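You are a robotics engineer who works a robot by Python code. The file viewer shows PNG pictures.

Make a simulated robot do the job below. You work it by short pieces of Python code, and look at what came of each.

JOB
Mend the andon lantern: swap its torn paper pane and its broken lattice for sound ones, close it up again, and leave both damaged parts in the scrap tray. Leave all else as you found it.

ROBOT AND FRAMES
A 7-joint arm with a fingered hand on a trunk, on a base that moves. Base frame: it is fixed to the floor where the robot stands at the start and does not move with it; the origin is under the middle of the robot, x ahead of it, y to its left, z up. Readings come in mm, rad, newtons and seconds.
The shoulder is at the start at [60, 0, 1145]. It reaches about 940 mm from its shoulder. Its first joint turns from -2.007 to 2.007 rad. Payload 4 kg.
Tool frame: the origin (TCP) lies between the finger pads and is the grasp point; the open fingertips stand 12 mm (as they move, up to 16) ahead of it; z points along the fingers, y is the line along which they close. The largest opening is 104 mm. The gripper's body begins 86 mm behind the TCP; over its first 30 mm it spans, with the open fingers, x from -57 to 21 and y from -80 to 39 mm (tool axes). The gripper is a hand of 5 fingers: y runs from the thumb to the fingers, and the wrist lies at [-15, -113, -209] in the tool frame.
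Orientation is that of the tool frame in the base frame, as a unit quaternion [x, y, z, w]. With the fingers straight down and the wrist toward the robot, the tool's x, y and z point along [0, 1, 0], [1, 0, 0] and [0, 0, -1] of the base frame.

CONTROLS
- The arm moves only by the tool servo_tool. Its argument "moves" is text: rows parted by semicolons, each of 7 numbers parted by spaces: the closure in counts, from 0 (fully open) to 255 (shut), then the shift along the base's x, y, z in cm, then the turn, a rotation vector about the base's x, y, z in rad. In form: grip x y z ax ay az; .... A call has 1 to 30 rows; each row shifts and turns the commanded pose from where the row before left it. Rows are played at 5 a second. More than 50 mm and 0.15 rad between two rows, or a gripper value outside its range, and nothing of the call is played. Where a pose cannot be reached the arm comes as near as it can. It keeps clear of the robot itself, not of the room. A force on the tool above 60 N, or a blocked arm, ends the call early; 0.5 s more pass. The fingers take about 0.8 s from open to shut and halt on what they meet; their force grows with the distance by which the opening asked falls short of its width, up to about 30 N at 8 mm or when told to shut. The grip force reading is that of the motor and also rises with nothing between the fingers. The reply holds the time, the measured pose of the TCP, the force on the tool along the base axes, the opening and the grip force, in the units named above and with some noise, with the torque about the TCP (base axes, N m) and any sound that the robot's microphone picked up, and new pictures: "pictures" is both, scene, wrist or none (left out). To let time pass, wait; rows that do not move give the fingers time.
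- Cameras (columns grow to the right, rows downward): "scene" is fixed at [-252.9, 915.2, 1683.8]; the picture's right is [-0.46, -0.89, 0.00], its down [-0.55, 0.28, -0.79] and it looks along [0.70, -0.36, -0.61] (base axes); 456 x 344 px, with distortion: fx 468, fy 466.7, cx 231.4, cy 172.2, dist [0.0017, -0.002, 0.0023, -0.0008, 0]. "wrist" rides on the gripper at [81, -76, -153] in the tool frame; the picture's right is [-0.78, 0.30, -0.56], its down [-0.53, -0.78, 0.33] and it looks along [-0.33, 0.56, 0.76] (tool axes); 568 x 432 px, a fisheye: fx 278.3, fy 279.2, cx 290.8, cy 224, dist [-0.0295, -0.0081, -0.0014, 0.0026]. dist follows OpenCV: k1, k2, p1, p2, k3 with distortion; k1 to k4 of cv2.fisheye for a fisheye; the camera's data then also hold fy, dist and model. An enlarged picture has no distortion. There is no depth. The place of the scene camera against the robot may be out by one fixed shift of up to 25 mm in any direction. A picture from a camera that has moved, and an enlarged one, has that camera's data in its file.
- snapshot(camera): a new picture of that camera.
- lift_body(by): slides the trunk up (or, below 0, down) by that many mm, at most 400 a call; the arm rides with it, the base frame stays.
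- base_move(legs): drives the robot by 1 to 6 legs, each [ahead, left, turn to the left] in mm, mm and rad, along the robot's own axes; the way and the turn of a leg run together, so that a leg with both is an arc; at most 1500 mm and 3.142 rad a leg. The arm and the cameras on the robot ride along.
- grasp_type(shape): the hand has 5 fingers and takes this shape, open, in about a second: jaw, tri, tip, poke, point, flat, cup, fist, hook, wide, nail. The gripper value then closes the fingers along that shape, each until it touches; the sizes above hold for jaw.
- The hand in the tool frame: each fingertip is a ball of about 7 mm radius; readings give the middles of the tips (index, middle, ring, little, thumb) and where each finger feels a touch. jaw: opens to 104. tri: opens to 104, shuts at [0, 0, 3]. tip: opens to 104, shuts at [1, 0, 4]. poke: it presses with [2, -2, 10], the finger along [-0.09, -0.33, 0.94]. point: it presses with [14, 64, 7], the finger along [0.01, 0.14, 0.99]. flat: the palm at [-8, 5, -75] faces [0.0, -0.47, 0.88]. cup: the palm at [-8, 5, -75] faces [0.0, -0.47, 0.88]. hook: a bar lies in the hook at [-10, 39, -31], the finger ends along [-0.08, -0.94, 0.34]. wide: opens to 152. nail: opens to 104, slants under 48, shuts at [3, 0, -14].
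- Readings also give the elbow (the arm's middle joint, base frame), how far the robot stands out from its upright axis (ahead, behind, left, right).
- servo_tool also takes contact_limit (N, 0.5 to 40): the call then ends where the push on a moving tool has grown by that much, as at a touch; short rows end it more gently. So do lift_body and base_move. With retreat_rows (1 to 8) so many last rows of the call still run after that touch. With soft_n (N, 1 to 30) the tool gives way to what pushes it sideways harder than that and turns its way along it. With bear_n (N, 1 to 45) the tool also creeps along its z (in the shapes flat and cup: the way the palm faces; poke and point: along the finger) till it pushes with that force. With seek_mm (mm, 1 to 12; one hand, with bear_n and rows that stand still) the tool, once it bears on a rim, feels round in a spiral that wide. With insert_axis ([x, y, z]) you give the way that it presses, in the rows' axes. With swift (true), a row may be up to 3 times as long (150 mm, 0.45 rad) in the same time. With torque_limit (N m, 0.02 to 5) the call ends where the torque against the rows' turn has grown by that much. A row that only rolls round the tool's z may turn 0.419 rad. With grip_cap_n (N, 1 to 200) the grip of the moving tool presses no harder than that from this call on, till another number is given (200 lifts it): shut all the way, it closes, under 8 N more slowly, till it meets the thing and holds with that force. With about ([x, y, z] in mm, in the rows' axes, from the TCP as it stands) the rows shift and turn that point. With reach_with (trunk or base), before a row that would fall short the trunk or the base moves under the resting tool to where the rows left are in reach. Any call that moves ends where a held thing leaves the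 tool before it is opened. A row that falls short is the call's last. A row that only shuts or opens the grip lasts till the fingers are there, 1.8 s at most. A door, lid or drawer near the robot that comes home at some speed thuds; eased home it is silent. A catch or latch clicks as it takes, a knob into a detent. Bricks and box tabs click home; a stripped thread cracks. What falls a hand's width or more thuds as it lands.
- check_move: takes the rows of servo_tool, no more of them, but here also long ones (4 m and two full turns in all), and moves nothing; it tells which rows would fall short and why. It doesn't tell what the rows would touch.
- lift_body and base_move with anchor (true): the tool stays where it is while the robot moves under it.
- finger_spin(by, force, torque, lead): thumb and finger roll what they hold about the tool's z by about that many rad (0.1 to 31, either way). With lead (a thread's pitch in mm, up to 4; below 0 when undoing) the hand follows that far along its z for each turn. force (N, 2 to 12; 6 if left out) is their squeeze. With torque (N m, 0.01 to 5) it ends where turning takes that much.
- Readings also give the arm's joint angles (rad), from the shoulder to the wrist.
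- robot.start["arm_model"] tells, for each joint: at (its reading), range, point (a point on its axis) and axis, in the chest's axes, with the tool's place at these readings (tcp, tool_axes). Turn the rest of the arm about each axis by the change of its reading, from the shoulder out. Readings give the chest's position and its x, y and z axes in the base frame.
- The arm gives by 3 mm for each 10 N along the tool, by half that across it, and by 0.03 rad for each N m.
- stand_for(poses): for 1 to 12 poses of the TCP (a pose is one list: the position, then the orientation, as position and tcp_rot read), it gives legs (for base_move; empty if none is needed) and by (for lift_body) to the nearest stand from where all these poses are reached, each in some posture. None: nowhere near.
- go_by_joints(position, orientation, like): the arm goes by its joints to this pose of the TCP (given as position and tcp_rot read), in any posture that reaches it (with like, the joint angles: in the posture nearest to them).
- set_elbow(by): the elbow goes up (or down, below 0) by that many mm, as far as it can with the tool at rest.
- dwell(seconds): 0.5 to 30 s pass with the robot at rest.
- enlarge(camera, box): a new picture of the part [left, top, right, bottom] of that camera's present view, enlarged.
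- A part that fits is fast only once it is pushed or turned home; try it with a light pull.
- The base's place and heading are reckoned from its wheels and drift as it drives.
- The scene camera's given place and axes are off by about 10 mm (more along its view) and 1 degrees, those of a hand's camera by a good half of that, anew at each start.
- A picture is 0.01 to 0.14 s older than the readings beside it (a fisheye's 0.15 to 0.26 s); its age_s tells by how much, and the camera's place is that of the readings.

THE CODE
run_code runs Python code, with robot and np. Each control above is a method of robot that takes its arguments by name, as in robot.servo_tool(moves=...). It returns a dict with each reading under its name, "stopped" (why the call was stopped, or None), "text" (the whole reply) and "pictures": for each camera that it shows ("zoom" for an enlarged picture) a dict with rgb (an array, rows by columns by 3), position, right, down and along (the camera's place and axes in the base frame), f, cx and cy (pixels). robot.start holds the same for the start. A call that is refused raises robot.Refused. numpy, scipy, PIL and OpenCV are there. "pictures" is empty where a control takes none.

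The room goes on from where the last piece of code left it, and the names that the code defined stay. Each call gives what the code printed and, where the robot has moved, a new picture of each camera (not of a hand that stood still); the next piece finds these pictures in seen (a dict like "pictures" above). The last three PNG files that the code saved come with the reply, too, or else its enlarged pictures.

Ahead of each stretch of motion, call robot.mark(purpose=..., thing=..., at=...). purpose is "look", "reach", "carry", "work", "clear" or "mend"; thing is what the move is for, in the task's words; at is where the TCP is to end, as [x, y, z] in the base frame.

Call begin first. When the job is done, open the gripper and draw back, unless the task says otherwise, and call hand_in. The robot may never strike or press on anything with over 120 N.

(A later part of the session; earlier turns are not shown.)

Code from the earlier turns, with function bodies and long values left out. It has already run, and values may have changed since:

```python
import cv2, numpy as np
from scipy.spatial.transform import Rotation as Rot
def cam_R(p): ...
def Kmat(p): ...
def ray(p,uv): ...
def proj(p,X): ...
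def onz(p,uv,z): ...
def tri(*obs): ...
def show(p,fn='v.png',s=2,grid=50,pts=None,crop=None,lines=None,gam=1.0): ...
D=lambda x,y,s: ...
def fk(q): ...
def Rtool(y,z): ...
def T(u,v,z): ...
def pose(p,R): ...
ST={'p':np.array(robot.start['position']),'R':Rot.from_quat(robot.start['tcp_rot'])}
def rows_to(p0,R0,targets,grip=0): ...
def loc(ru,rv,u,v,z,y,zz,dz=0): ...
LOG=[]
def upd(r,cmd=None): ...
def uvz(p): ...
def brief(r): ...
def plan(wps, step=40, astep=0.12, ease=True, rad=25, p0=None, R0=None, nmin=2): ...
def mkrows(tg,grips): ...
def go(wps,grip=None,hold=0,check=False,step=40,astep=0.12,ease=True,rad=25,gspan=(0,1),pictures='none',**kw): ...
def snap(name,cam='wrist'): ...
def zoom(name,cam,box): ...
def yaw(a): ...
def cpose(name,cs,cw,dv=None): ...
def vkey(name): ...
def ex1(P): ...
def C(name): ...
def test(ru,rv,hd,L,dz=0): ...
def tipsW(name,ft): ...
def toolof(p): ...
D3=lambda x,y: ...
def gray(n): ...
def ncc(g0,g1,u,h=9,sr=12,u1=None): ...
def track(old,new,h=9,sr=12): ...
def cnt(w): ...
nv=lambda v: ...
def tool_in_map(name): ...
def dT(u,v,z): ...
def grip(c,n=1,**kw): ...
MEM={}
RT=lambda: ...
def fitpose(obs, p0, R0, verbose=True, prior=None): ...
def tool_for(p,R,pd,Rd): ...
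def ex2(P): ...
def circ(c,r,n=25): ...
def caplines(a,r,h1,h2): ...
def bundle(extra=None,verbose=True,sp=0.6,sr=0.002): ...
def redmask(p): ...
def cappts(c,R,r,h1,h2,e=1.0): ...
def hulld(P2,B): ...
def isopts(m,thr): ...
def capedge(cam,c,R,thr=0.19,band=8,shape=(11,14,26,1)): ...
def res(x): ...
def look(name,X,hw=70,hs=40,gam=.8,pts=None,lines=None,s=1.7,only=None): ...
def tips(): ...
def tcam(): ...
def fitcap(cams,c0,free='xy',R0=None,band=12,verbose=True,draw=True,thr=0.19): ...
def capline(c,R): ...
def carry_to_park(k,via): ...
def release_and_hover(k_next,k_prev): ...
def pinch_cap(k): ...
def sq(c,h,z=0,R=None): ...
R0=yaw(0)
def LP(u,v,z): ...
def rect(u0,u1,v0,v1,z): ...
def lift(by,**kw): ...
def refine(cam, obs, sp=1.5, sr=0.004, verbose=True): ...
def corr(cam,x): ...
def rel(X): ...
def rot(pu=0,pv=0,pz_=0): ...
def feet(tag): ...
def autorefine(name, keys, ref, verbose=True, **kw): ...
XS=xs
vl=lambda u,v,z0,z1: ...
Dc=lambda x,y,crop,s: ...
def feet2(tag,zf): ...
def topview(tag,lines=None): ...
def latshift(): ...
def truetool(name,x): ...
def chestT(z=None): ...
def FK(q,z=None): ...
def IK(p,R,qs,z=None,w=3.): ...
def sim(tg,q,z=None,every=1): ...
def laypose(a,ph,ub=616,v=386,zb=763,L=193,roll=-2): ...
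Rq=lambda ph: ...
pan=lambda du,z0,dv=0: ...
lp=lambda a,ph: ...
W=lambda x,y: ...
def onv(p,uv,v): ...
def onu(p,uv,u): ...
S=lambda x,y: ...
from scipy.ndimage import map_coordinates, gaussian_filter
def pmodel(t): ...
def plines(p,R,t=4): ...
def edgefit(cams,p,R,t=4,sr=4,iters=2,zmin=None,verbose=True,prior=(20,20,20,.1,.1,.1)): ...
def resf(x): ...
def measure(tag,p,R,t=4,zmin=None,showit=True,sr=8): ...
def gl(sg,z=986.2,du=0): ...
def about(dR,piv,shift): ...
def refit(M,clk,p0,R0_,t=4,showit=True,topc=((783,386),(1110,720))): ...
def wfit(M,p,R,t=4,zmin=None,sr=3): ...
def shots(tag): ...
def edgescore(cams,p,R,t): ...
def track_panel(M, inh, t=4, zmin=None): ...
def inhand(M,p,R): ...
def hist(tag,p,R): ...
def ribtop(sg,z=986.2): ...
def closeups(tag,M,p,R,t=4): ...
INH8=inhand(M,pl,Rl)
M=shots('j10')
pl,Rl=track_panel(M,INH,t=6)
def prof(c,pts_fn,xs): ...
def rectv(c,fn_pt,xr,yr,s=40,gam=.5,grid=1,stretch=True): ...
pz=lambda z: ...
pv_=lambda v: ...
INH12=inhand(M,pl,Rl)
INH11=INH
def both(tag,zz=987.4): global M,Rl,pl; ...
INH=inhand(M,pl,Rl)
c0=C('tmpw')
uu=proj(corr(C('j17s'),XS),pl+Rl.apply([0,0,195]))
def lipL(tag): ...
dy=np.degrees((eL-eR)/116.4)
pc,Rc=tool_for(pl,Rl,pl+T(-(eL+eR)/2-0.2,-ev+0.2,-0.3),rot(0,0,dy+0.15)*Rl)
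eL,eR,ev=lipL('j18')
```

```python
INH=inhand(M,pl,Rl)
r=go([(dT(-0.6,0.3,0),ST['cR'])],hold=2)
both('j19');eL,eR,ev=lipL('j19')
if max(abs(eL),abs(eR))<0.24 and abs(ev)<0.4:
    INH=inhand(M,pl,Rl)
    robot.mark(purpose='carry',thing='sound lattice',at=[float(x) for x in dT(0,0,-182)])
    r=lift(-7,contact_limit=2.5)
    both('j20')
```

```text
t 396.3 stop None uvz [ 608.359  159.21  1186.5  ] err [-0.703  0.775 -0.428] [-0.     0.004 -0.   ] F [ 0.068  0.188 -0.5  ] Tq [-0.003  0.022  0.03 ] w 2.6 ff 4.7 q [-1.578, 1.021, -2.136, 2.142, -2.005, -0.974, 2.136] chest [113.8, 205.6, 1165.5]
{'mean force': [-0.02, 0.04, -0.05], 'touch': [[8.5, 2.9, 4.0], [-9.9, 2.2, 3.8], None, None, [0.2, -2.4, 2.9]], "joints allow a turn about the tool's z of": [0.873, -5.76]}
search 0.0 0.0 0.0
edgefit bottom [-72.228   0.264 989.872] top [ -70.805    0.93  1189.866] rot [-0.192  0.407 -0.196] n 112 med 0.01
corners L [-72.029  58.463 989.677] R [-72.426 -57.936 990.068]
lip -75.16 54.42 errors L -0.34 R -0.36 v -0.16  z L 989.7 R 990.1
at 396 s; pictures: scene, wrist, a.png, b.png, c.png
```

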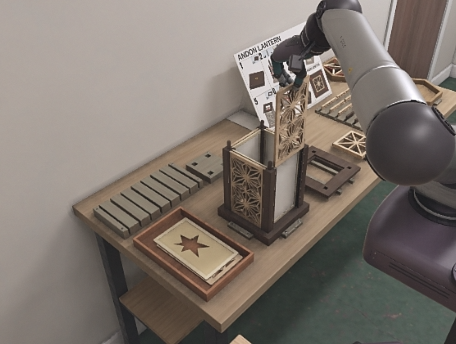

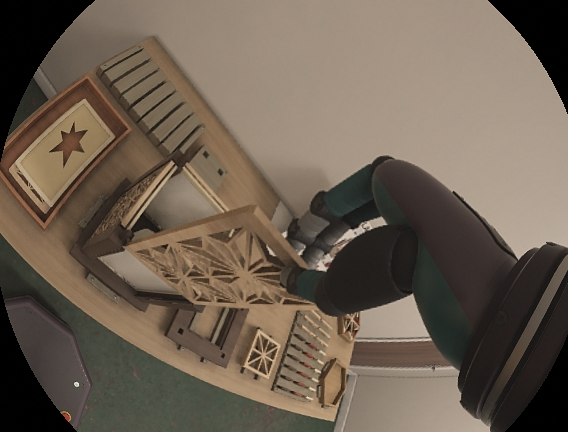

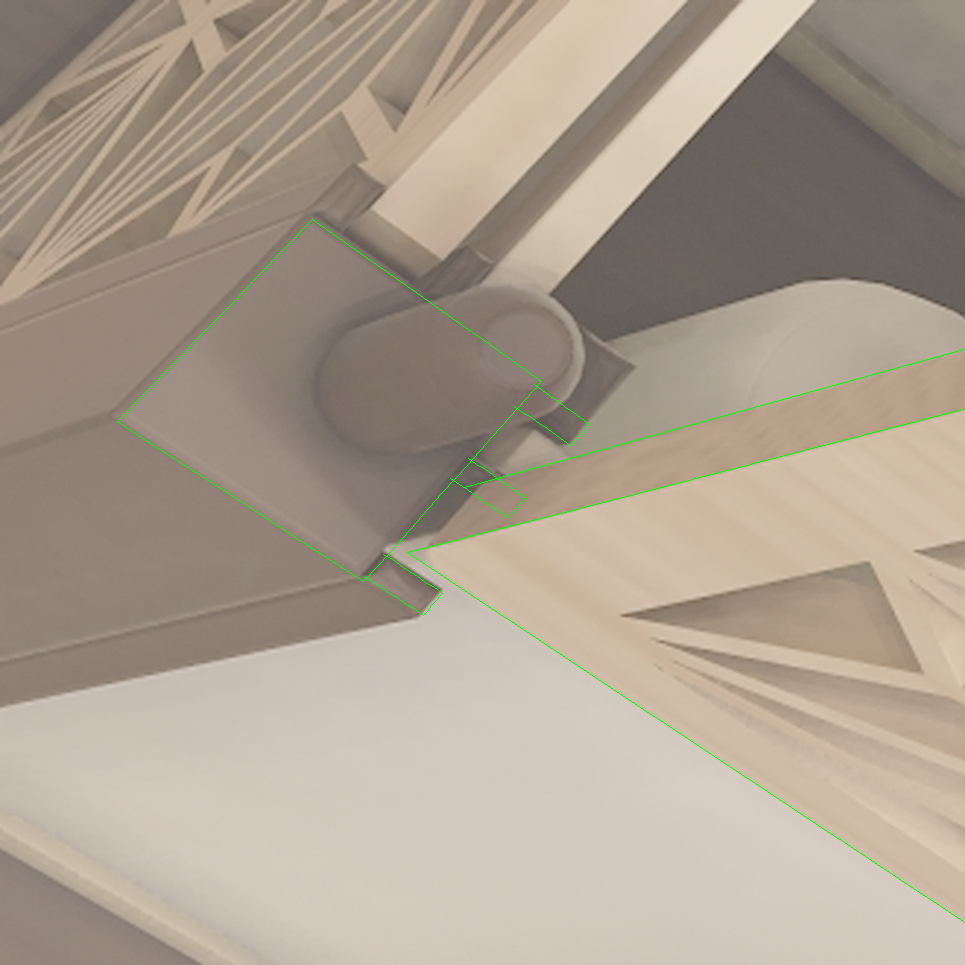

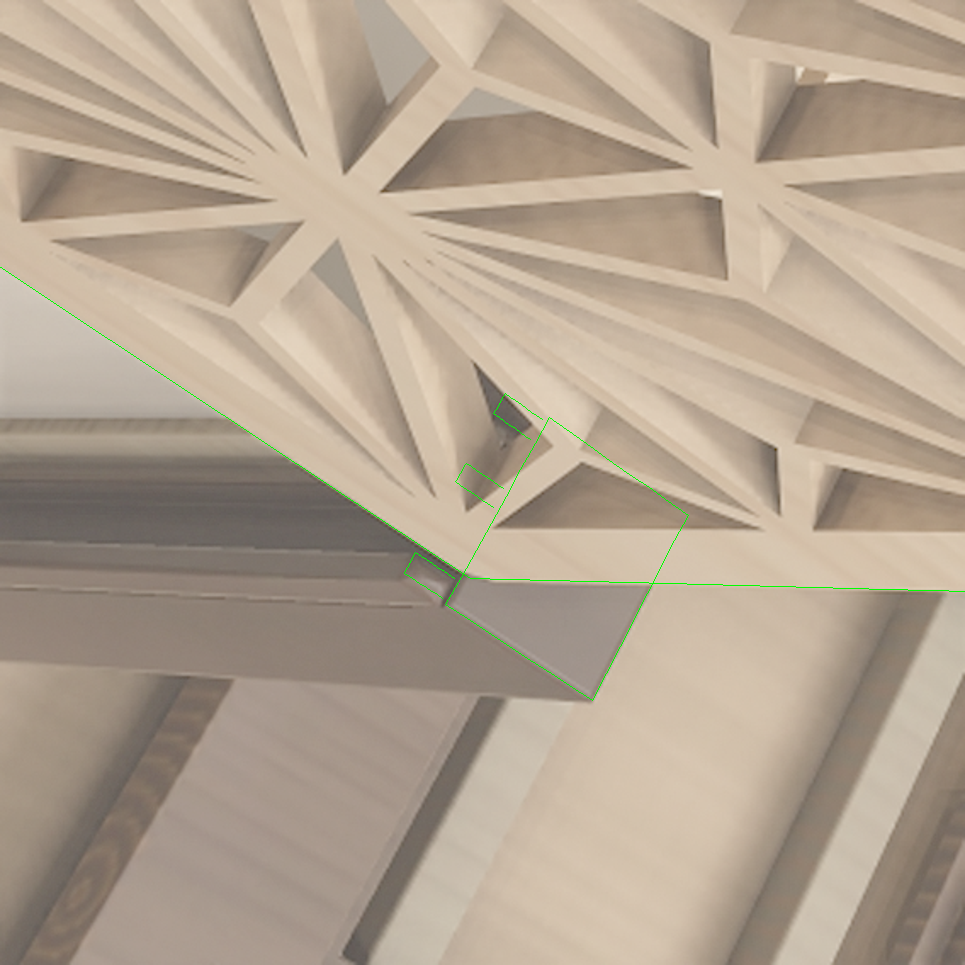

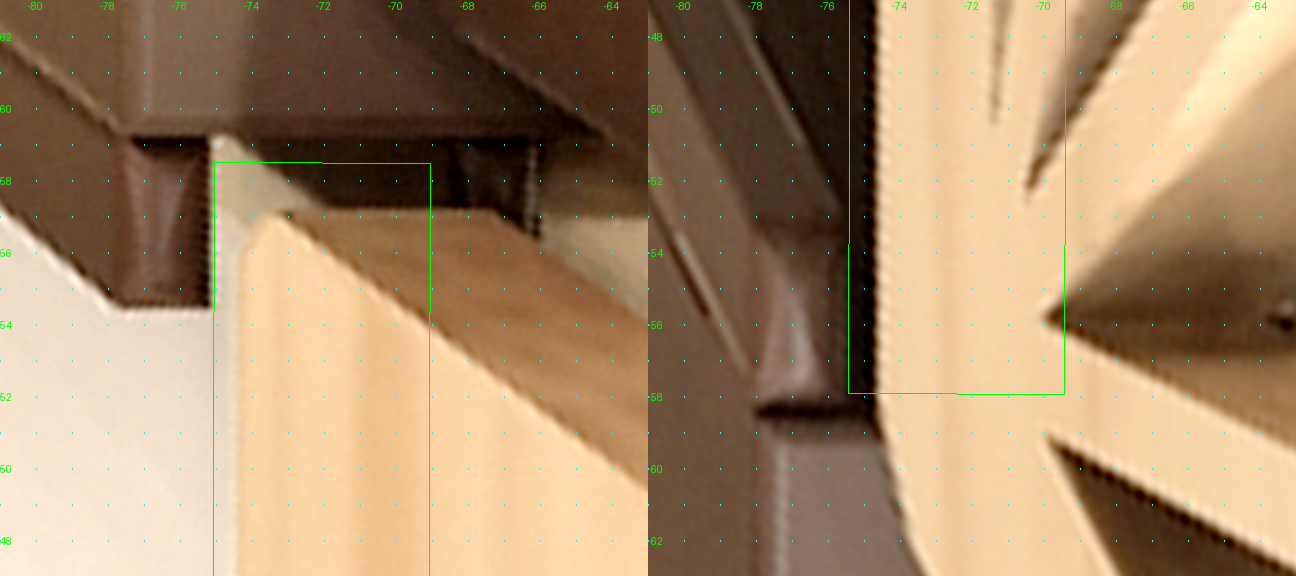

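```python
INH=inhand(M,pl,Rl)
r=go([(dT(0.27,0.1,0),ST['cR'])],hold=2)
both('j20');eL,eR,ev=lipL('j20')
if max(abs(eL),abs(eR))<0.25 and abs(ev)<0.4:
    INH=inhand(M,pl,Rl)
    robot.mark(purpose='carry',thing='sound lattice',at=[float(x) for x in dT(0,0,-182)])
    r=lift(-7,contact_limit=2.5)
    both('j21')
```

```text
t 397.2 stop None uvz [ 609.402  159.152 1188.2  ] err [0.07  0.618 1.272] [-0.     0.004 -0.   ] F [ 0.58   0.428 -0.6  ] Tq [ 0.038 -0.014 -0.02 ] w 2.6 ff 4.8 q [-1.578, 1.023, -2.138, 2.14, -2.007, -0.976, 2.14] chest [113.8, 205.6, 1165.5]
{'mean force': [-0.06, 0.28, -0.55], 'touch': [[8.5, 3.5, 4.2], [-9.0, 3.2, 4.1], None, None, [0.6, -2.7, 3.0]], "joints allow a turn about the tool's z of": [0.873, -5.76]}
search 0.0 0.0 0.0
edgefit bottom [-72.121   0.579 990.488] top [ -70.722    1.162 1190.482] rot [-0.168  0.401 -0.226] n 109 med 0.02
corners L [-71.892  58.778 990.317] R [-72.351 -57.621 990.659]
lip -75.02 54.26 errors L -0.34 R -0.42 v 0.32  z L 990.3 R 990.7
at 397 s; pictures: scene, wrist, a.png, b.png, c.png
```

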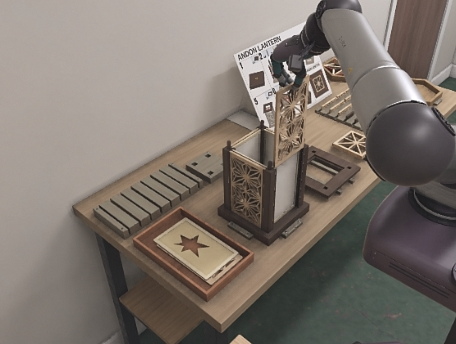

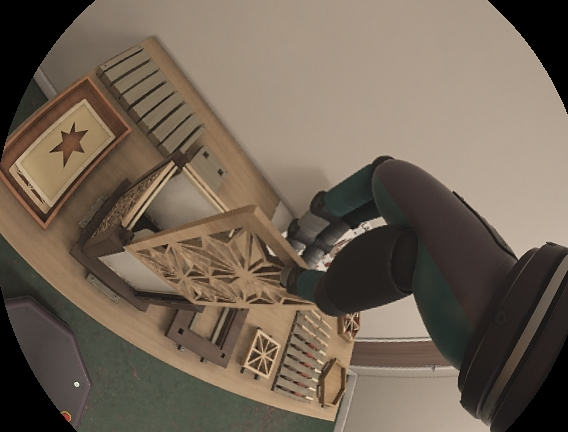

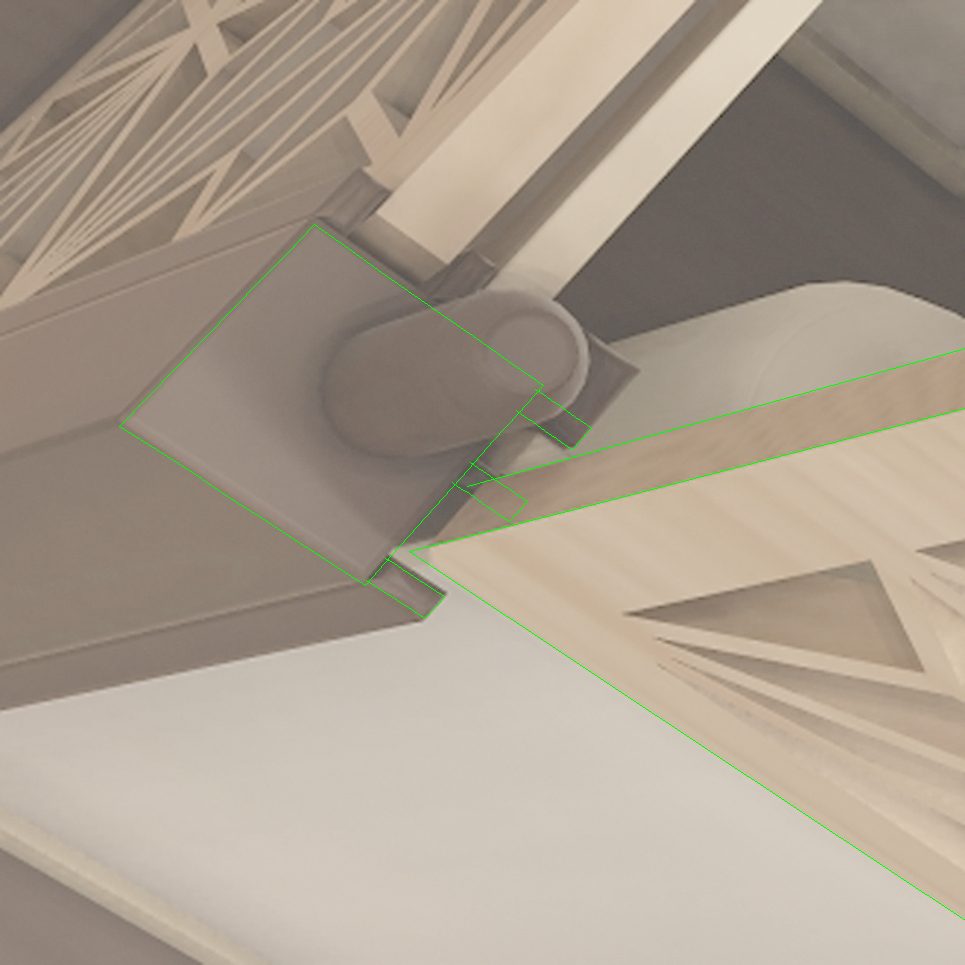

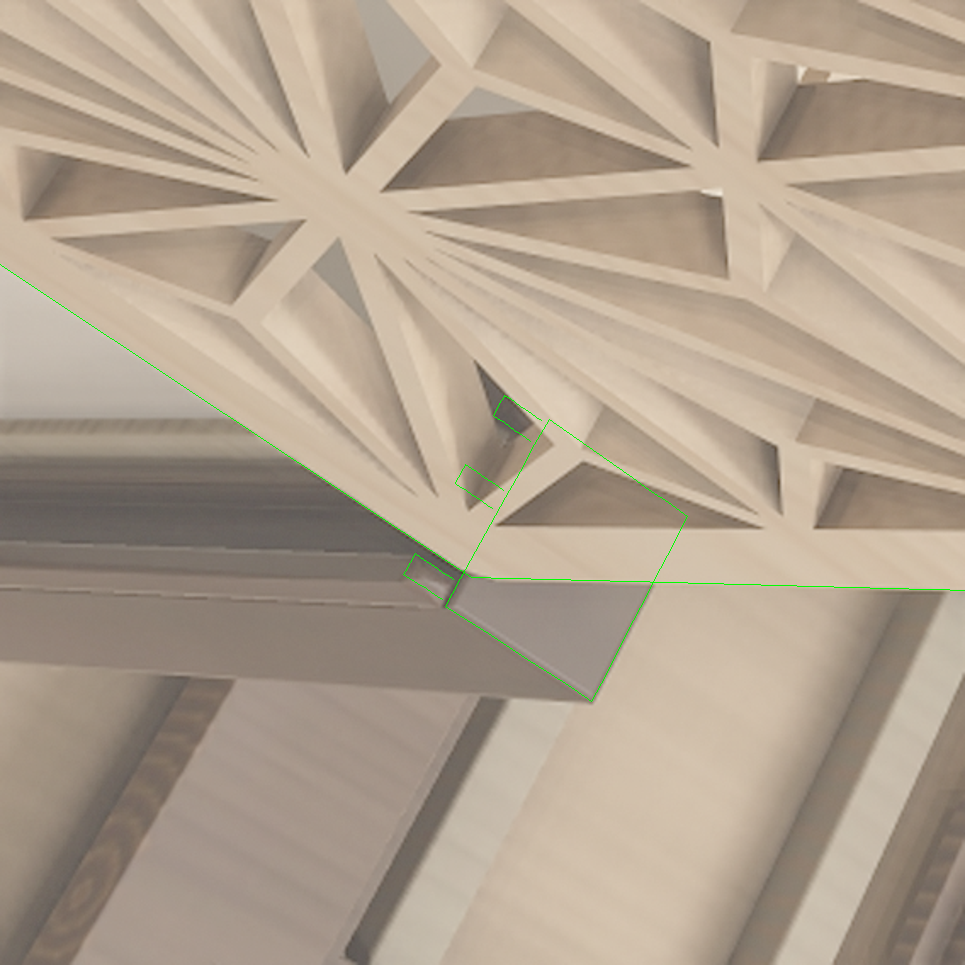

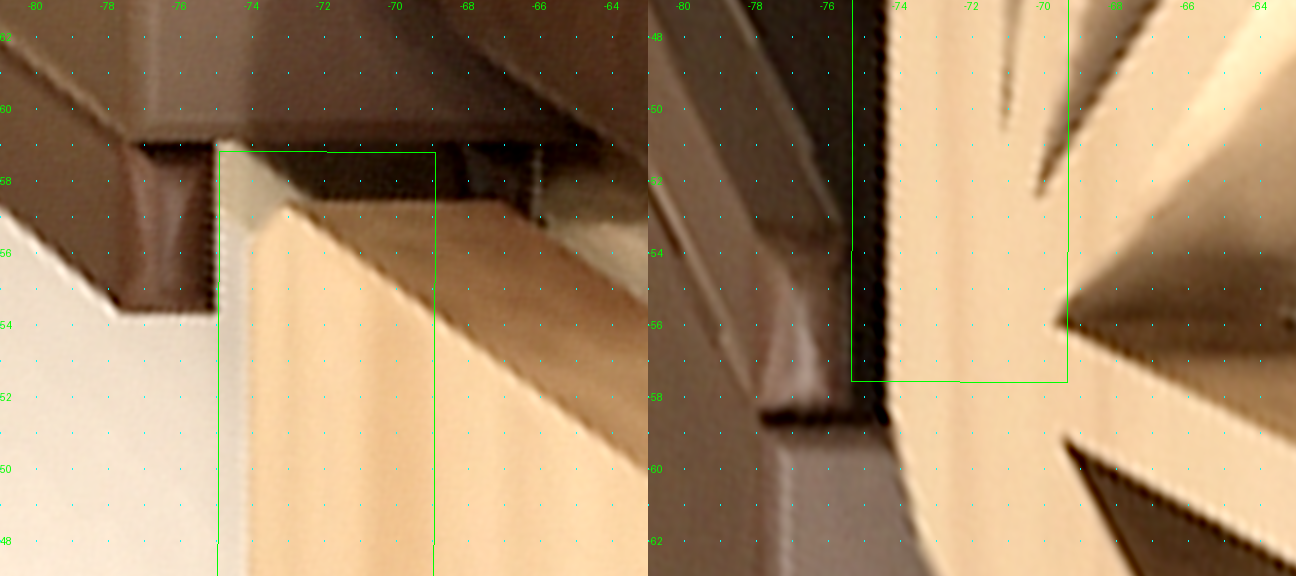

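```python
INH=inhand(M,pl,Rl)
robot.mark(purpose='carry',thing='sound lattice',at=[float(x) for x in dT(0,0,-182)])
r=go([(dT(0.22,0.0,0),ST['cR'])],hold=0)
r=lift(-7,contact_limit=3)
both('j21');print(r['text'][:300])
```

```text
t 397.7 stop None uvz [ 609.496  159.118 1188.2  ] err [-0.056  0.584  1.272] [-0.     0.004 -0.   ] F [-0.606 -0.206  0.5  ] Tq [ 0.013  0.006 -0.01 ] w 2.6 ff 4.8 q [-1.578, 1.023, -2.138, 2.142, -2.007, -0.976, 2.138] chest [113.8, 205.6, 1165.5]
{'touch': [[8.2, 3.8, 3.9], [-9.0, 2.8, 4.4], None, None, [-0.9, -1.9, 2.8]], "joints allow a turn about the tool's z of": [0.873, -5.76]}
t 398.8 stop None uvz [ 609.357  159.912 1180.4  ] err [-0.195  1.378  0.472] [-0.002  0.005 -0.   ] F [-1.701  0.295 -0.6  ] Tq [ 0.    0.   -0.01] w 2.6 ff 5.0 q [-1.583, 1.012, -2.129, 2.147, -2.009, -0.96, 2.14] chest [114.0, 206.2, 1159.5]
{'touch': [[8.7, 3.5, 3.5], [-8.6, 4.2, 4.6], None, None, [0.0, -2.6, 3.2]]}
search 0.0 0.0 0.0
edgefit bottom [-72.002   0.148 984.238] top [ -69.853    0.488 1184.226] rot [-0.099  0.615 -0.308] n 119 med 0.02
corners L [-71.69   58.347 984.135] R [-72.314 -58.051 984.34 ]
time_s: 398.8
position: [518.8, 357.4, 1180.4]
tcp_rot: [0.552, 0.815, -0.081, 0.159]
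ft_force: [-1.7, -0.3, -0.6]
wrist_torque: [0.0, 0.0, -0.01]
grip_width: 2.6
finger_force: 5.0
shape: tri
fingertips: [[7.9, 8.5, 3.6], [-8.9, 7.0, 4.0], [-24.9, -4.8, -64.0], [-37.4, -6.0, -69.1], [-0.7, -9.0, 2.7
at 399 s; pictures: scene, wrist, a.png, b.png, c.png
```

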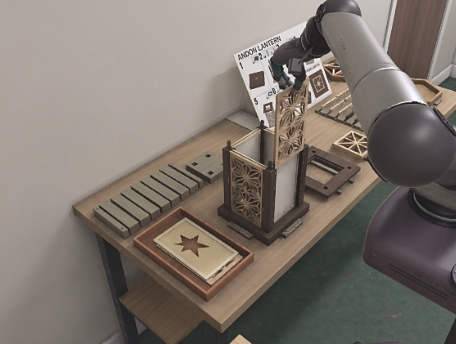

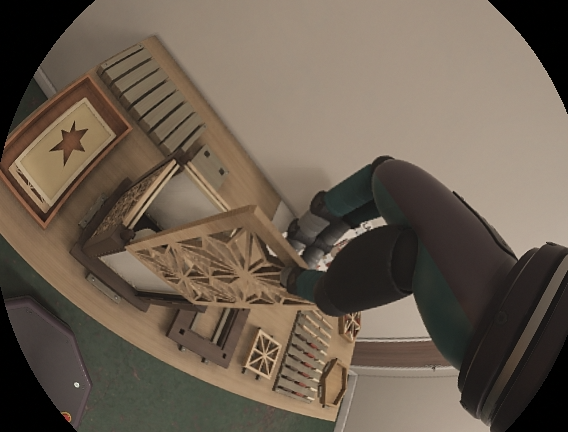

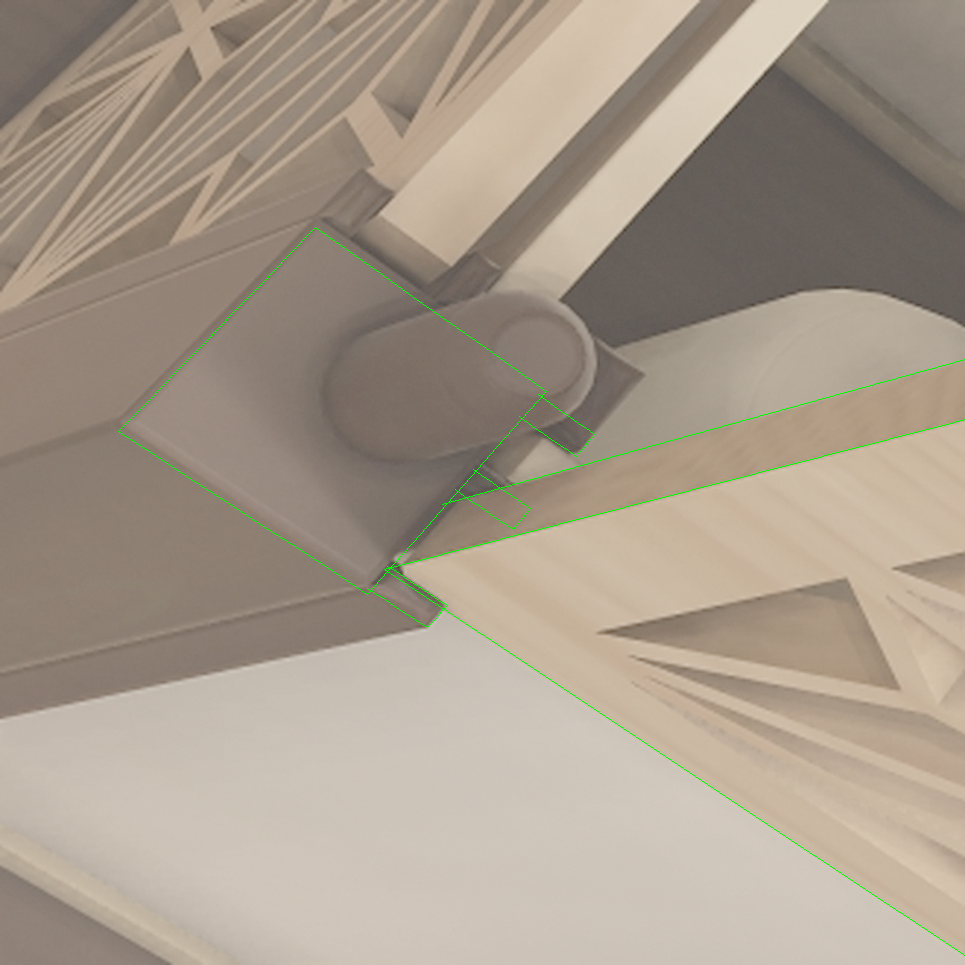

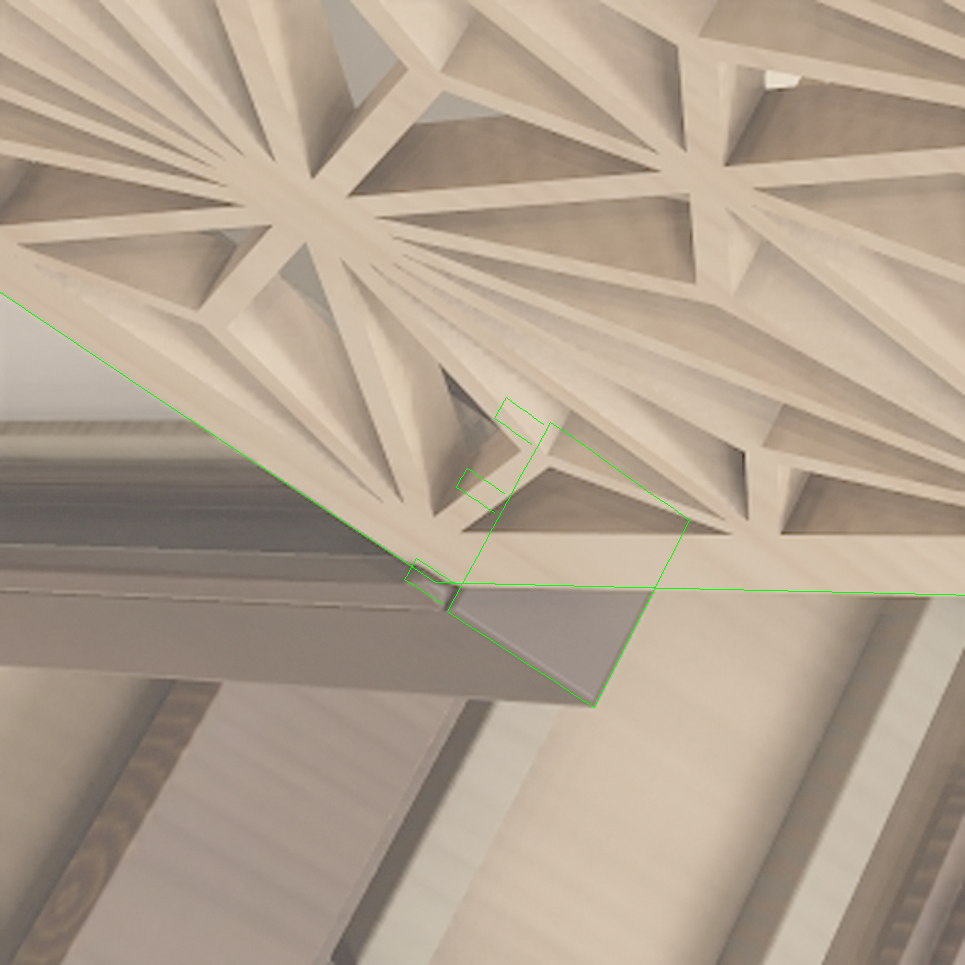

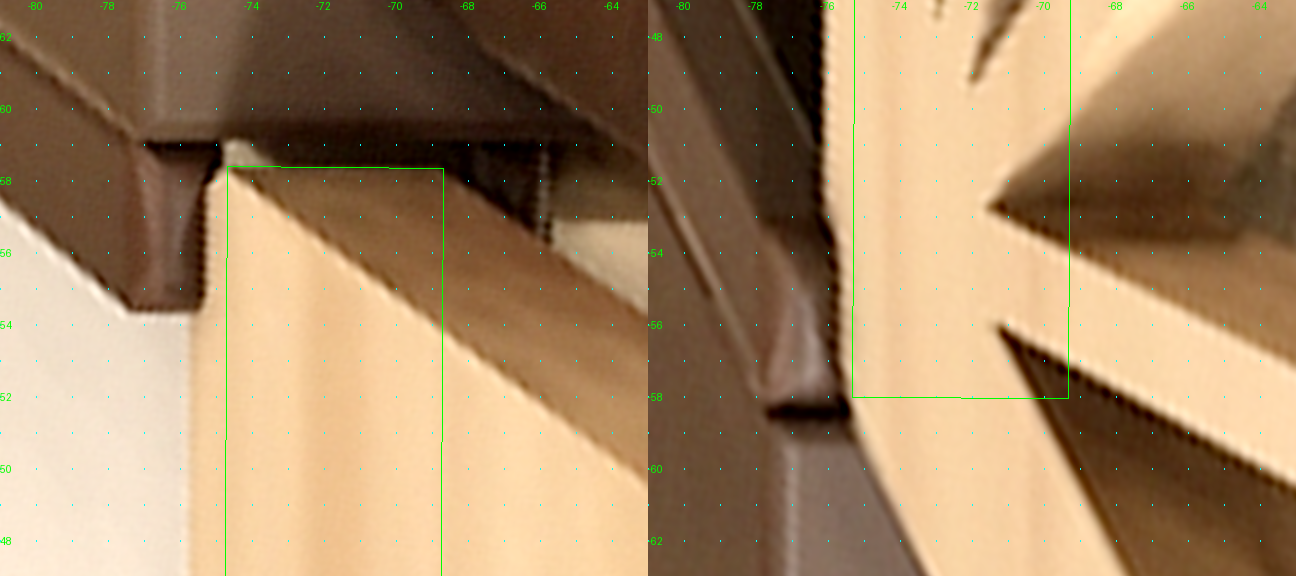

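```python
INH=inhand(M,pl,Rl)
r=lift(-15,contact_limit=3)
both('j22')
```

```text
t 400.3 stop None uvz [ 608.573  158.92  1165.5  ] err [-0.979  0.385  0.572] [-0.002  0.005 -0.   ] F [ 0.238  0.658 -0.7  ] Tq [-0.048 -0.015 -0.06 ] w 2.4 ff 4.8 q [-1.587, 1.014, -2.131, 2.147, -2.011, -0.96, 2.143] chest [112.6, 205.8, 1144.6]
{'touch': [[9.1, 2.6, 3.5], [-9.3, 3.5, 4.1], None, None, [0.2, -3.1, 3.4]]}
search 0.0 0.0 0.0
edgefit bottom [-71.237  -0.137 969.986] top [ -70.215    0.63  1169.982] rot [-0.22   0.293  0.004] n 114 med 0.03
corners L [-71.242  58.063 969.763] R [-71.233 -58.336 970.209]
at 400 s; pictures: scene, wrist, a.png, b.png, c.png
```

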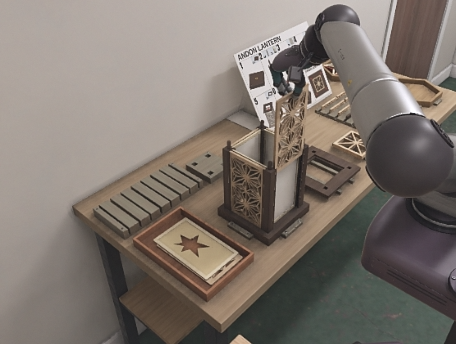

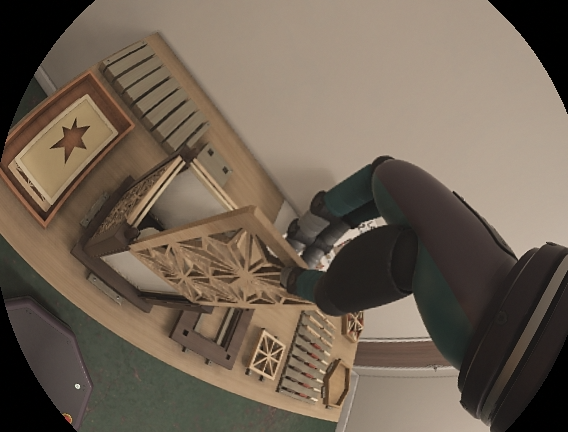

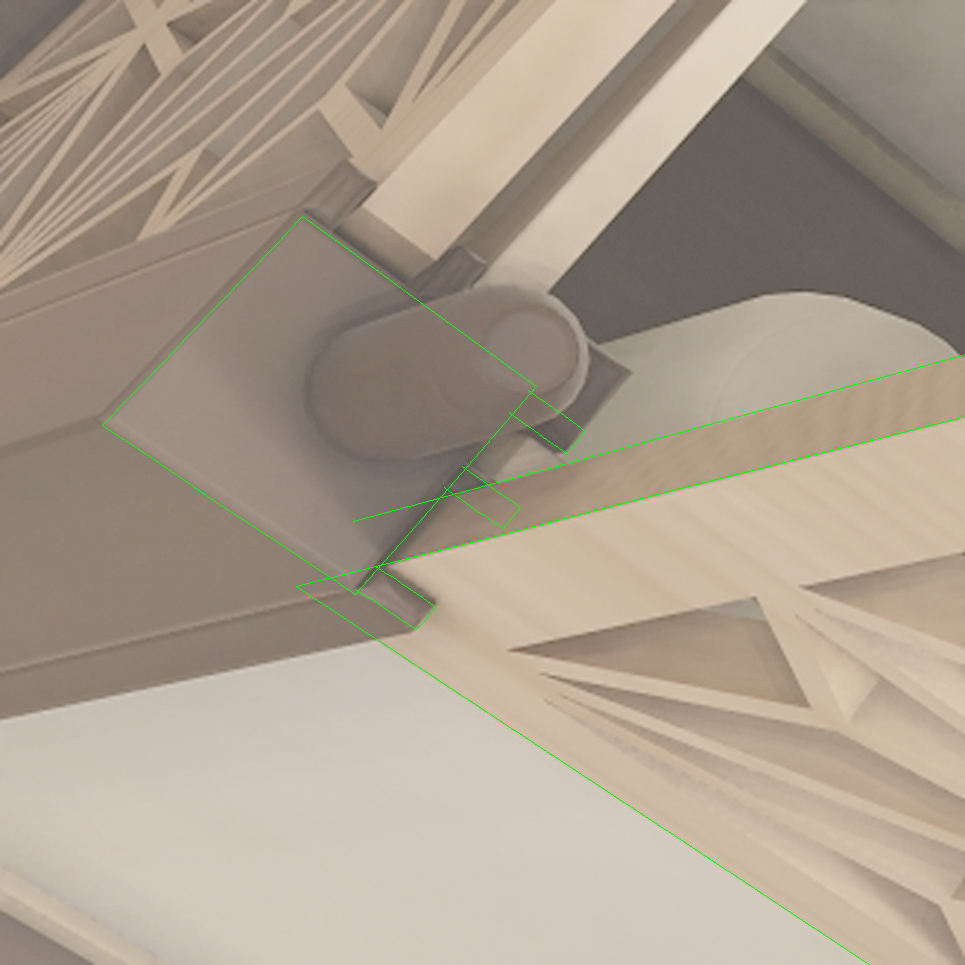

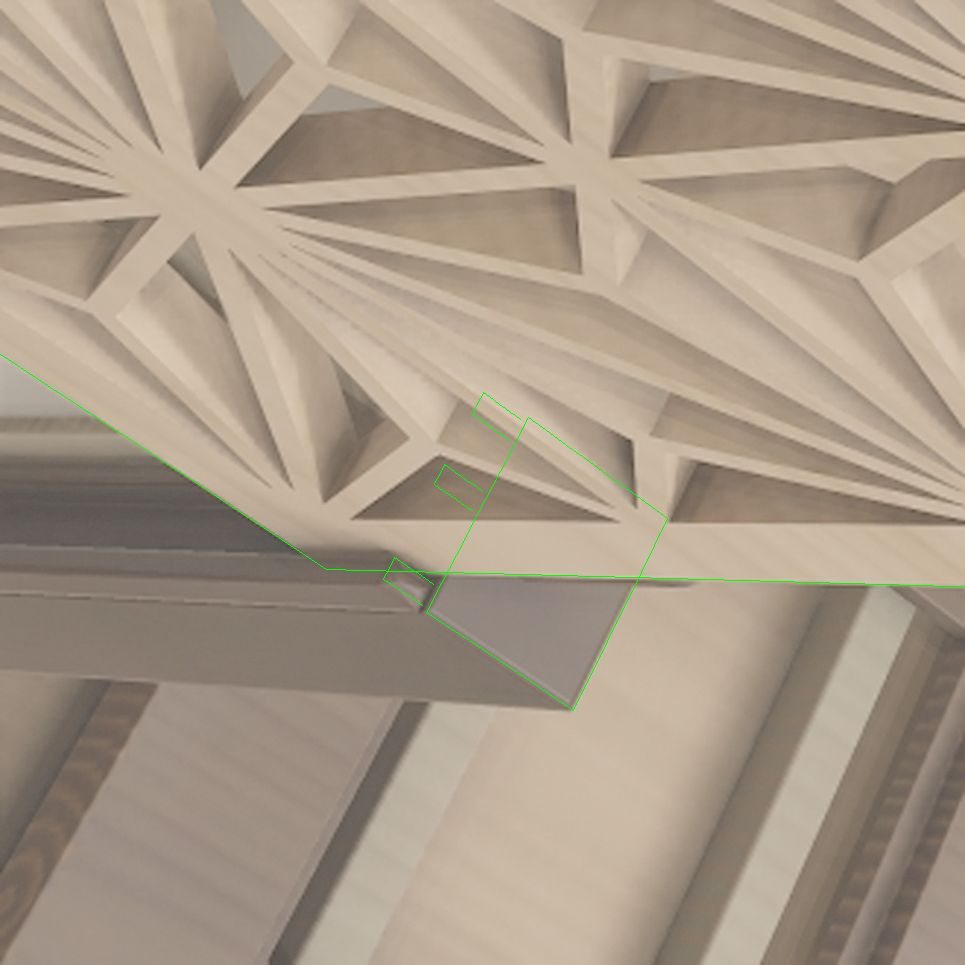

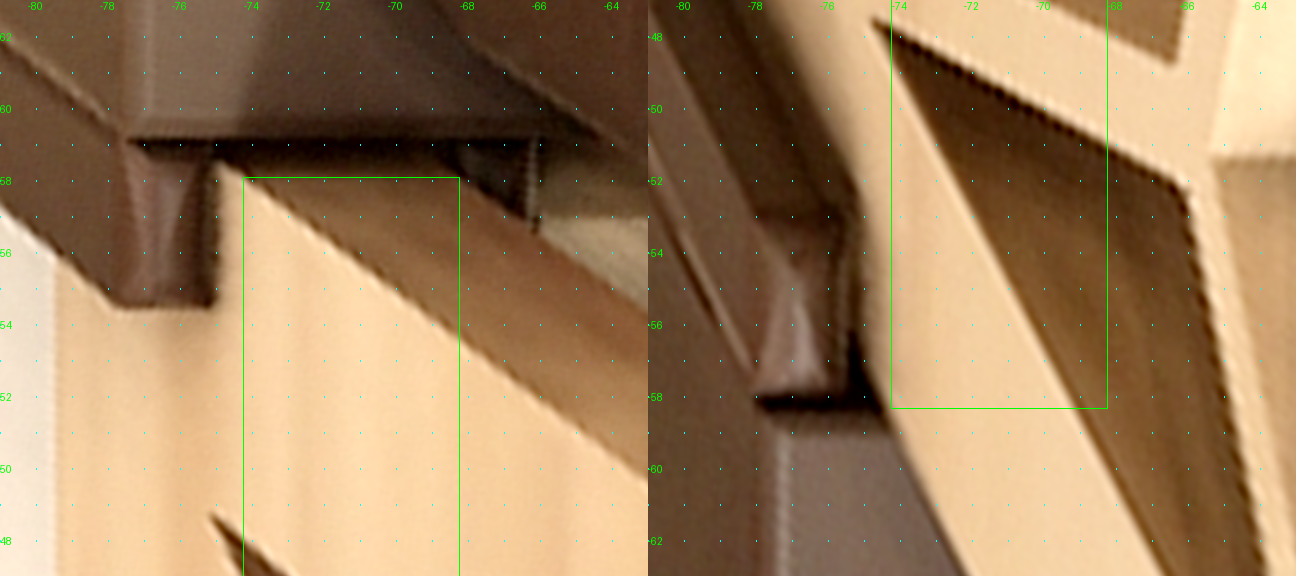

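```python
for i,r_ in enumerate(LOG):
    if 'position' not in r_: continue
    if r_['time_s']<130 or 325<r_['time_s']<345:
        R_=Rot.from_quat(r_['tcp_rot']);d=np.degrees(RT().inv().apply((R_*R0.inv()).as_rotvec()))
        print(i,r_['time_s'],r_.get('shape'),uvz(np.array(r_['position'])).round(1),d.round(1),'w',r_['grip_width'],'ff',r_['finger_force'],'ch',r_['chest position'][2],np.round(r_['joint angles'],2),(r_['stopped'] or '')[:12])
print(MEM.keys())
```

```text
2.8 jaw [ 500.4  309.3 1124.7] [ 0.  0. -9.] w 103.8 ff 0.1 ch 1144.9 [-1.23  0.42 -0.13  1.54 -0.6   0.87  1.26] 
1 4.9 jaw [ 683.6  161.1 1104.5] [ 0.2  0.5 23.1] w 103.8 ff 0.0 ch 1145.8 [-0.37  0.66  0.33  1.25 -0.15  0.62 -0.09] 
2 5.4 jaw [ 683.5  161.2 1104.5] [ 0.3  0.4 23.1] w 103.8 ff 0.0 ch 1145.8 [-0.37  0.66  0.33  1.25 -0.15  0.62 -0.09] 
3 10.9 jaw [ 682.8  155.  1104.1] [ 0.2  0.1 22.9] w 103.8 ff 0.0 ch 1145.0 [ 0.65  0.16  0.52  1.96  0.49  0.53 -0.91] 
4 11.8 tip [ 682.8  154.9 1104.2] [ 0.   0.2 22.9] w 97.8 ff 0.0 ch 1145.0 [ 0.65  0.16  0.52  1.96  0.49  0.53 -0.91] 
5 20.2 tip [ 678.1  153.3 1030. ] [ 0.1  0.2 22.3] w 54.2 ff 0.1 ch 1145.0 [ 0.67  0.32  0.57  2.06  0.56  0.3  -1.05] 
6 22.0 tip [ 681.8  156.6 1005.1] [ 0.2  0.3 22.3] w 56.4 ff 0.0 ch 1145.0 [ 0.68  0.4   0.59  2.07  0.57  0.22 -1.09] 
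7 24.6 tip [ 680.1  155.  1004.6] [ 0.1  0.2 22.3] w 37.2 ff 0.2 ch 1145.0 [ 0.68  0.4   0.6   2.07  0.57  0.21 -1.09] stopped in r
8 26.0 tip [ 680.5  155.7 1006.6] [ 0.2  0.1 22.3] w 10.5 ff 0.1 ch 1145.0 [ 0.68  0.39  0.6   2.07  0.57  0.22 -1.09] 
9 28.2 tip [ 681.3  155.2 1050.2] [ 0.1  0.2 22.3] w 0.0 ff 7.8 ch 1145.0 [ 0.65  0.27  0.55  2.03  0.54  0.36 -1.  ] 
10 32.8 tip [ 651.2 -294.5  797.2] [ 3.7  1.9 19.5] w 0.0 ff 7.5 ch 1145.2 [ 1.17  1.33  0.32  0.97  0.42  0.86 -1.69] 
11 34.5 tip [ 650.9 -295.8  784.1] [ 3.7  2.  19.5] w 0.0 ff 7.9 ch 1145.1 [ 1.16  1.36  0.32  0.95  0.42  0.86 -1.69] stopped in r
12 35.7 tip [ 650.6 -295.5  784. ] [ 3.7  1.9 19.5] w 53.1 ff 0.1 ch 1145.2 [ 1.16  1.36  0.32  0.95  0.42  0.86 -1.69] 
13 36.6 tip [ 649.  -296.2  812.6] [ 3.7  2.  19.4] w 52.4 ff 0.1 ch 1145.2 [ 1.17  1.3   0.32  0.99  0.42  0.87 -1.67] 
14 37.5 tri [ 649.1 -296.   812.6] [ 3.7  1.9 19.6] w 100.3 ff 0.0 ch 1145.2 [ 1.17  1.3   0.32  0.99  0.42  0.88 -1.67] 
15 41.8 tri [ 612.3   87.7 1042.4] [ 0.2  0.1 35. ] w 42.2 ff 0.0 ch 1145.5 [ 1.12  0.25  0.73  2.12  0.71  0.61 -1.58] 
16 43.0 tri [ 614.2   86.7 1012.9] [ 0.2  0.1 35. ] w 42.2 ff 0.0 ch 1145.5 [ 1.11  0.34  0.73  2.14  0.71  0.51 -1.64] 
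17 44.5 tri [ 614.1   86.8 1012.9] [ 0.2  0.1 35. ] w 28.5 ff 0.0 ch 1145.5 [ 1.11  0.34  0.73  2.14  0.71  0.51 -1.64] 
18 46.2 tri [ 614.2   86.9 1012.8] [ 0.2  0.1 35. ] w 11.9 ff 7.5 ch 1145.5 [ 1.11  0.34  0.73  2.14  0.71  0.51 -1.64] 
19 48.5 tri [ 614.1   86.5 1049.4] [ 0.1  0.2 35. ] w 11.9 ff 8.7 ch 1145.5 [ 1.12  0.24  0.73  2.11  0.7   0.63 -1.57] 
20 52.4 tri [814.4 -78.1 782.4] [ 0.2 -0.   9.7] w 11.1 ff 8.8 ch 1144.4 [ 0.79  1.25  0.44  1.3   0.42  0.21 -1.29] 
21 53.9 tri [814.5 -79.6 773.1] [ 0.2 -0.   9.7] w 11.0 ff 9.2 ch 1144.3 [ 0.79  1.28  0.44  1.28  0.41  0.2  -1.3 ] stopped in r
22 55.6 tri [814.7 -79.3 773.2] [ 0.2 -0.   9.7] w 38.4 ff 0.1 ch 1144.4 [ 0.79  1.28  0.44  1.28  0.41  0.2  -1.3 ] 
23 59.6 tri [ 746.8   86.7 1040.8] [-0.2  0.1 35. ] w 38.4 ff 0.1 ch 1145.2 [ 0.75  0.55  0.56  1.71  0.41  0.59 -1.23] 
24 60.7 tri [ 743.7   88.  1013.1] [-0.2  0.1 35. ] w 38.4 ff 0.1 ch 1145.2 [ 0.76  0.6   0.57  1.73  0.41  0.52 -1.27] 
25 62.6 tri [ 743.5   88.1 1013.6] [-0.3 -0.  35. ] w 12.7 ff 7.1 ch 1145.2 [ 0.76  0.6   0.57  1.73  0.41  0.52 -1.27] 
26 64.0 tri [ 744.9   88.4 1035.8] [-0.1  0.1 35.1] w 14.0 ff 8.9 ch 1145.2 [ 0.76  0.55  0.56  1.72  0.41  0.57 -1.24] 
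27 67.8 tri [ 813.3 -119.9  782.5] [-0.2  0.  10.3] w 13.2 ff 9.2 ch 1145.2 [ 0.83  1.29  0.43  1.19  0.36  0.3  -1.29] 
28 69.3 tri [ 814.8 -120.3  772.3] [-0.2  0.  10.3] w 13.1 ff 8.6 ch 1145.1 [ 0.83  1.32  0.43  1.17  0.35  0.3  -1.3 ] stopped in r
29 71.0 tri [ 813.3 -122.   772.5] [-0.2  0.  10.3] w 37.2 ff 0.1 ch 1145.2 [ 0.83  1.32  0.44  1.17  0.35  0.3  -1.3 ] 
30 76.2 tri [ 612.3  218.8 1039. ] [ 0.1  0.1 34.6] w 37.2 ff 0.1 ch 1145.2 [ 0.94  0.19  0.96  2.22  0.68  0.34 -1.23] 
31 77.4 tri [ 611.5  219.2 1015.5] [ 0.1  0.1 34.6] w 37.2 ff 0.1 ch 1145.2 [ 0.9   0.28  0.94  2.25  0.65  0.24 -1.24] 
32 79.2 tri [ 611.6  219.1 1015.5] [-0.  -0.2 34.5] w 14.8 ff 6.6 ch 1145.2 [ 0.9   0.28  0.94  2.25  0.65  0.24 -1.24] 
33 80.7 tri [ 612.6  219.6 1039.7] [-0.  -0.2 34.5] w 13.4 ff 8.5 ch 1145.2 [ 0.94  0.19  0.96  2.22  0.67  0.34 -1.22] 
34 85.5 tri [ 816.8 -165.7  783.8] [-0.1 -0.3 10. ] w 12.2 ff 6.3 ch 1144.9 [ 0.88  1.34  0.44  1.06  0.29  0.4  -1.26] 
35 87.2 tri [ 814.1 -164.6  773. ] [-0.1 -0.3 10. ] w 13.1 ff 7.9 ch 1144.9 [ 0.88  1.37  0.45  1.04  0.28  0.4  -1.28] stopped in r
36 88.8 tri [ 814.1 -164.6  772.9] [-0.1 -0.3 10. ] w 36.9 ff 0.1 ch 1144.9 [ 0.88  1.37  0.45  1.04  0.28  0.4  -1.28] 
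37 93.7 tri [ 745.7  217.7 1040. ] [-0.1  0.2 34.6] w 36.5 ff 0.1 ch 1145.3 [ 0.5   0.49  0.6   1.79  0.24  0.41 -0.84] 
38 94.9 tri [ 746.7  219.6 1012.8] [-0.2  0.3 34.9] w 36.5 ff 0.0 ch 1145.3 [ 0.49  0.55  0.59  1.81  0.23  0.34 -0.85] 
39 96.5 tri [ 746.8  219.5 1013.1] [-0.2  0.3 34.8] w 12.4 ff 6.3 ch 1145.3 [ 0.5   0.55  0.6   1.81  0.23  0.34 -0.86] 
40 98.1 tri [ 746.8  218.7 1036.3] [-0.   0.3 34.8] w 12.8 ff 9.0 ch 1145.3 [ 0.5   0.5   0.6   1.79  0.23  0.4  -0.83] 
41 103.0 tri [ 813.9 -207.8  782.1] [0.5 0.3 9.9] w 13.1 ff 8.9 ch 1144.7 [ 0.9   1.4   0.44  0.9   0.24  0.53 -1.25] 
42 104.6 tri [ 815.4 -206.8  771.8] [0.5 0.3 9.9] w 13.2 ff 9.5 ch 1144.6 [ 0.89  1.43  0.44  0.87  0.24  0.53 -1.25] stopped in r
43 106.3 tri [ 815.6 -206.7  771.7] [0.5 0.3 9.9] w 38.7 ff 0.0 ch 1144.7 [ 0.89  1.43  0.44  0.87  0.24  0.53 -1.25] 
44 111.5 tri [ 608.2  151.4 1021.4] [-0.6  0.  -0.2] w 60.3 ff 0.0 ch 1142.4 [ 0.6   0.09  0.55  2.34 -0.23  0.08  0.17] 
45 112.8 tri [607.6 155.2 996. ] [-0.6  0.   0.1] w 53.3 ff 0.1 ch 1142.4 [ 0.13  0.16  0.08  2.36 -0.35 -0.03  0.3 ] 
46 114.6 tri [607.5 155.1 996.1] [-0.6  0.  -0.2] w 33.8 ff 20.1 ch 1142.4 [ 0.13  0.16  0.08  2.36 -0.35 -0.03  0.3 ] 
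47 115.8 tri [ 607.8  155.8 1003.9] [-0.5  0.2 -0.1] w 34.0 ff 19.6 ch 1142.4 [ 0.24  0.13  0.2   2.35 -0.36  0.01  0.3 ] 
48 117.8 tri [ 608.8  154.7 1039.1] [-0.6 -1.8 -0.2] w 34.0 ff 20.5 ch 1142.5 [ 1.1   0.03  1.05  2.35 -0.06  0.1   0.01] 
49 122.6 tri [592.3 -95.8 793.2] [-0.4 -1.7 -0.1] w 34.1 ff 19.8 ch 1144.6 [ 1.42  1.14  0.65  1.99 -0.18 -0.19 -1.01] 
50 124.4 tri [591.8 -95.3 779.9] [-0.4 -1.6 -0.1] w 34.2 ff 19.8 ch 1144.6 [ 1.42  1.18  0.64  1.97 -0.2  -0.2  -1.02] stopped in r
51 126.0 tri [591.9 -95.2 780. ] [-0.4 -1.8 -0.1] w 55.4 ff 0.0 ch 1144.6 [ 1.42  1.18  0.64  1.97 -0.2  -0.21 -1.02] 
132 327.0 tri [ 617.8  178.2 1216.4] [-22.5  -7.7  -1.4] w 0.0 ff 4.6 ch 1163.5 [-1.67  1.03 -2.17  2.1  -2.1  -0.9   2.31] 
133 329.1 tri [ 615.8  180.4 1191.1] [-23.1  -7.6  -1.4] w 0.0 ff 3.3 ch 1163.9 [-1.69  1.06 -2.12  2.16 -2.06 -0.83  2.3 ] 
134 330.9 tri [ 616.5  179.1 1179.9] [-23.1  -7.6  -1.4] w 0.0 ff 4.2 ch 1163.9 [-1.68  1.06 -2.09  2.18 -2.03 -0.81  2.28] stopped in r
135 333.0 tri [ 617.7  178.3 1192.8] [-19.   -7.8  -1.5] w 0.0 ff 3.4 ch 1163.9 [-1.67  1.01 -2.13  2.15 -2.03 -0.86  2.28] 
136 334.9 tri [ 617.   178.4 1191.1] [-19.7  -9.    0.2] w 0.0 ff 4.4 ch 1163.9 [-1.7   1.   -2.13  2.18 -2.   -0.82  2.22] 
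137 336.2 tri [ 616.6  179.  1190.6] [-20.1  -9.5   0.2] w 0.0 ff 4.2 ch 1163.9 [-1.7   1.01 -2.13  2.18 -1.99 -0.82  2.22] 
138 337.6 tri [ 615.7  179.7 1191.4] [-21.7  -8.9   0.7] w 0.0 ff 4.1 ch 1163.5 [-1.71  1.01 -2.13  2.18 -2.02 -0.81  2.22] 
139 338.6 tri [ 617.7  180.6 1189.9] [-21.7  -8.9   0.7] w 0.0 ff 3.9 ch 1163.5 [-1.71  1.01 -2.12  2.18 -2.01 -0.81  2.22] 
140 339.7 tri [ 616.1  181.8 1188.3] [-21.7  -8.9   0.7] w 0.0 ff 3.7 ch 1163.5 [-1.71  1.02 -2.12  2.18 -2.01 -0.81  2.22] 
141 340.8 tri [ 617.6  181.1 1189.8] [-21.7  -8.9   0.4] w 0.0 ff 3.9 ch 1163.5 [-1.7   1.02 -2.12  2.18 -2.02 -0.81  2.24] 
142 342.1 tri [ 618.   180.8 1182.1] [-21.7  -8.9   0.4] w 0.0 ff 4.2 ch 1159.3 [-1.71  1.02 -2.11  2.18 -2.01 -0.8   2.24] 
143 342.6 tri [ 618.   180.9 1182.2] [-21.7  -8.9   0.4] w 0.0 ff 4.2 ch 1159.3 [-1.71  1.02 -2.11  2.18 -2.01 -0.8   2.24] 
dict_keys(['tl_pick', 'tl_park', 'NR_pick', 'NR_park', 'FR_pick', 'FR_park', 'NL_pick', 'NL_park', 'FL_pick', 'FL_park', 'fr_pick', 'fr_park'])
at 400 s; pictures: none, as the robot has not moved
```

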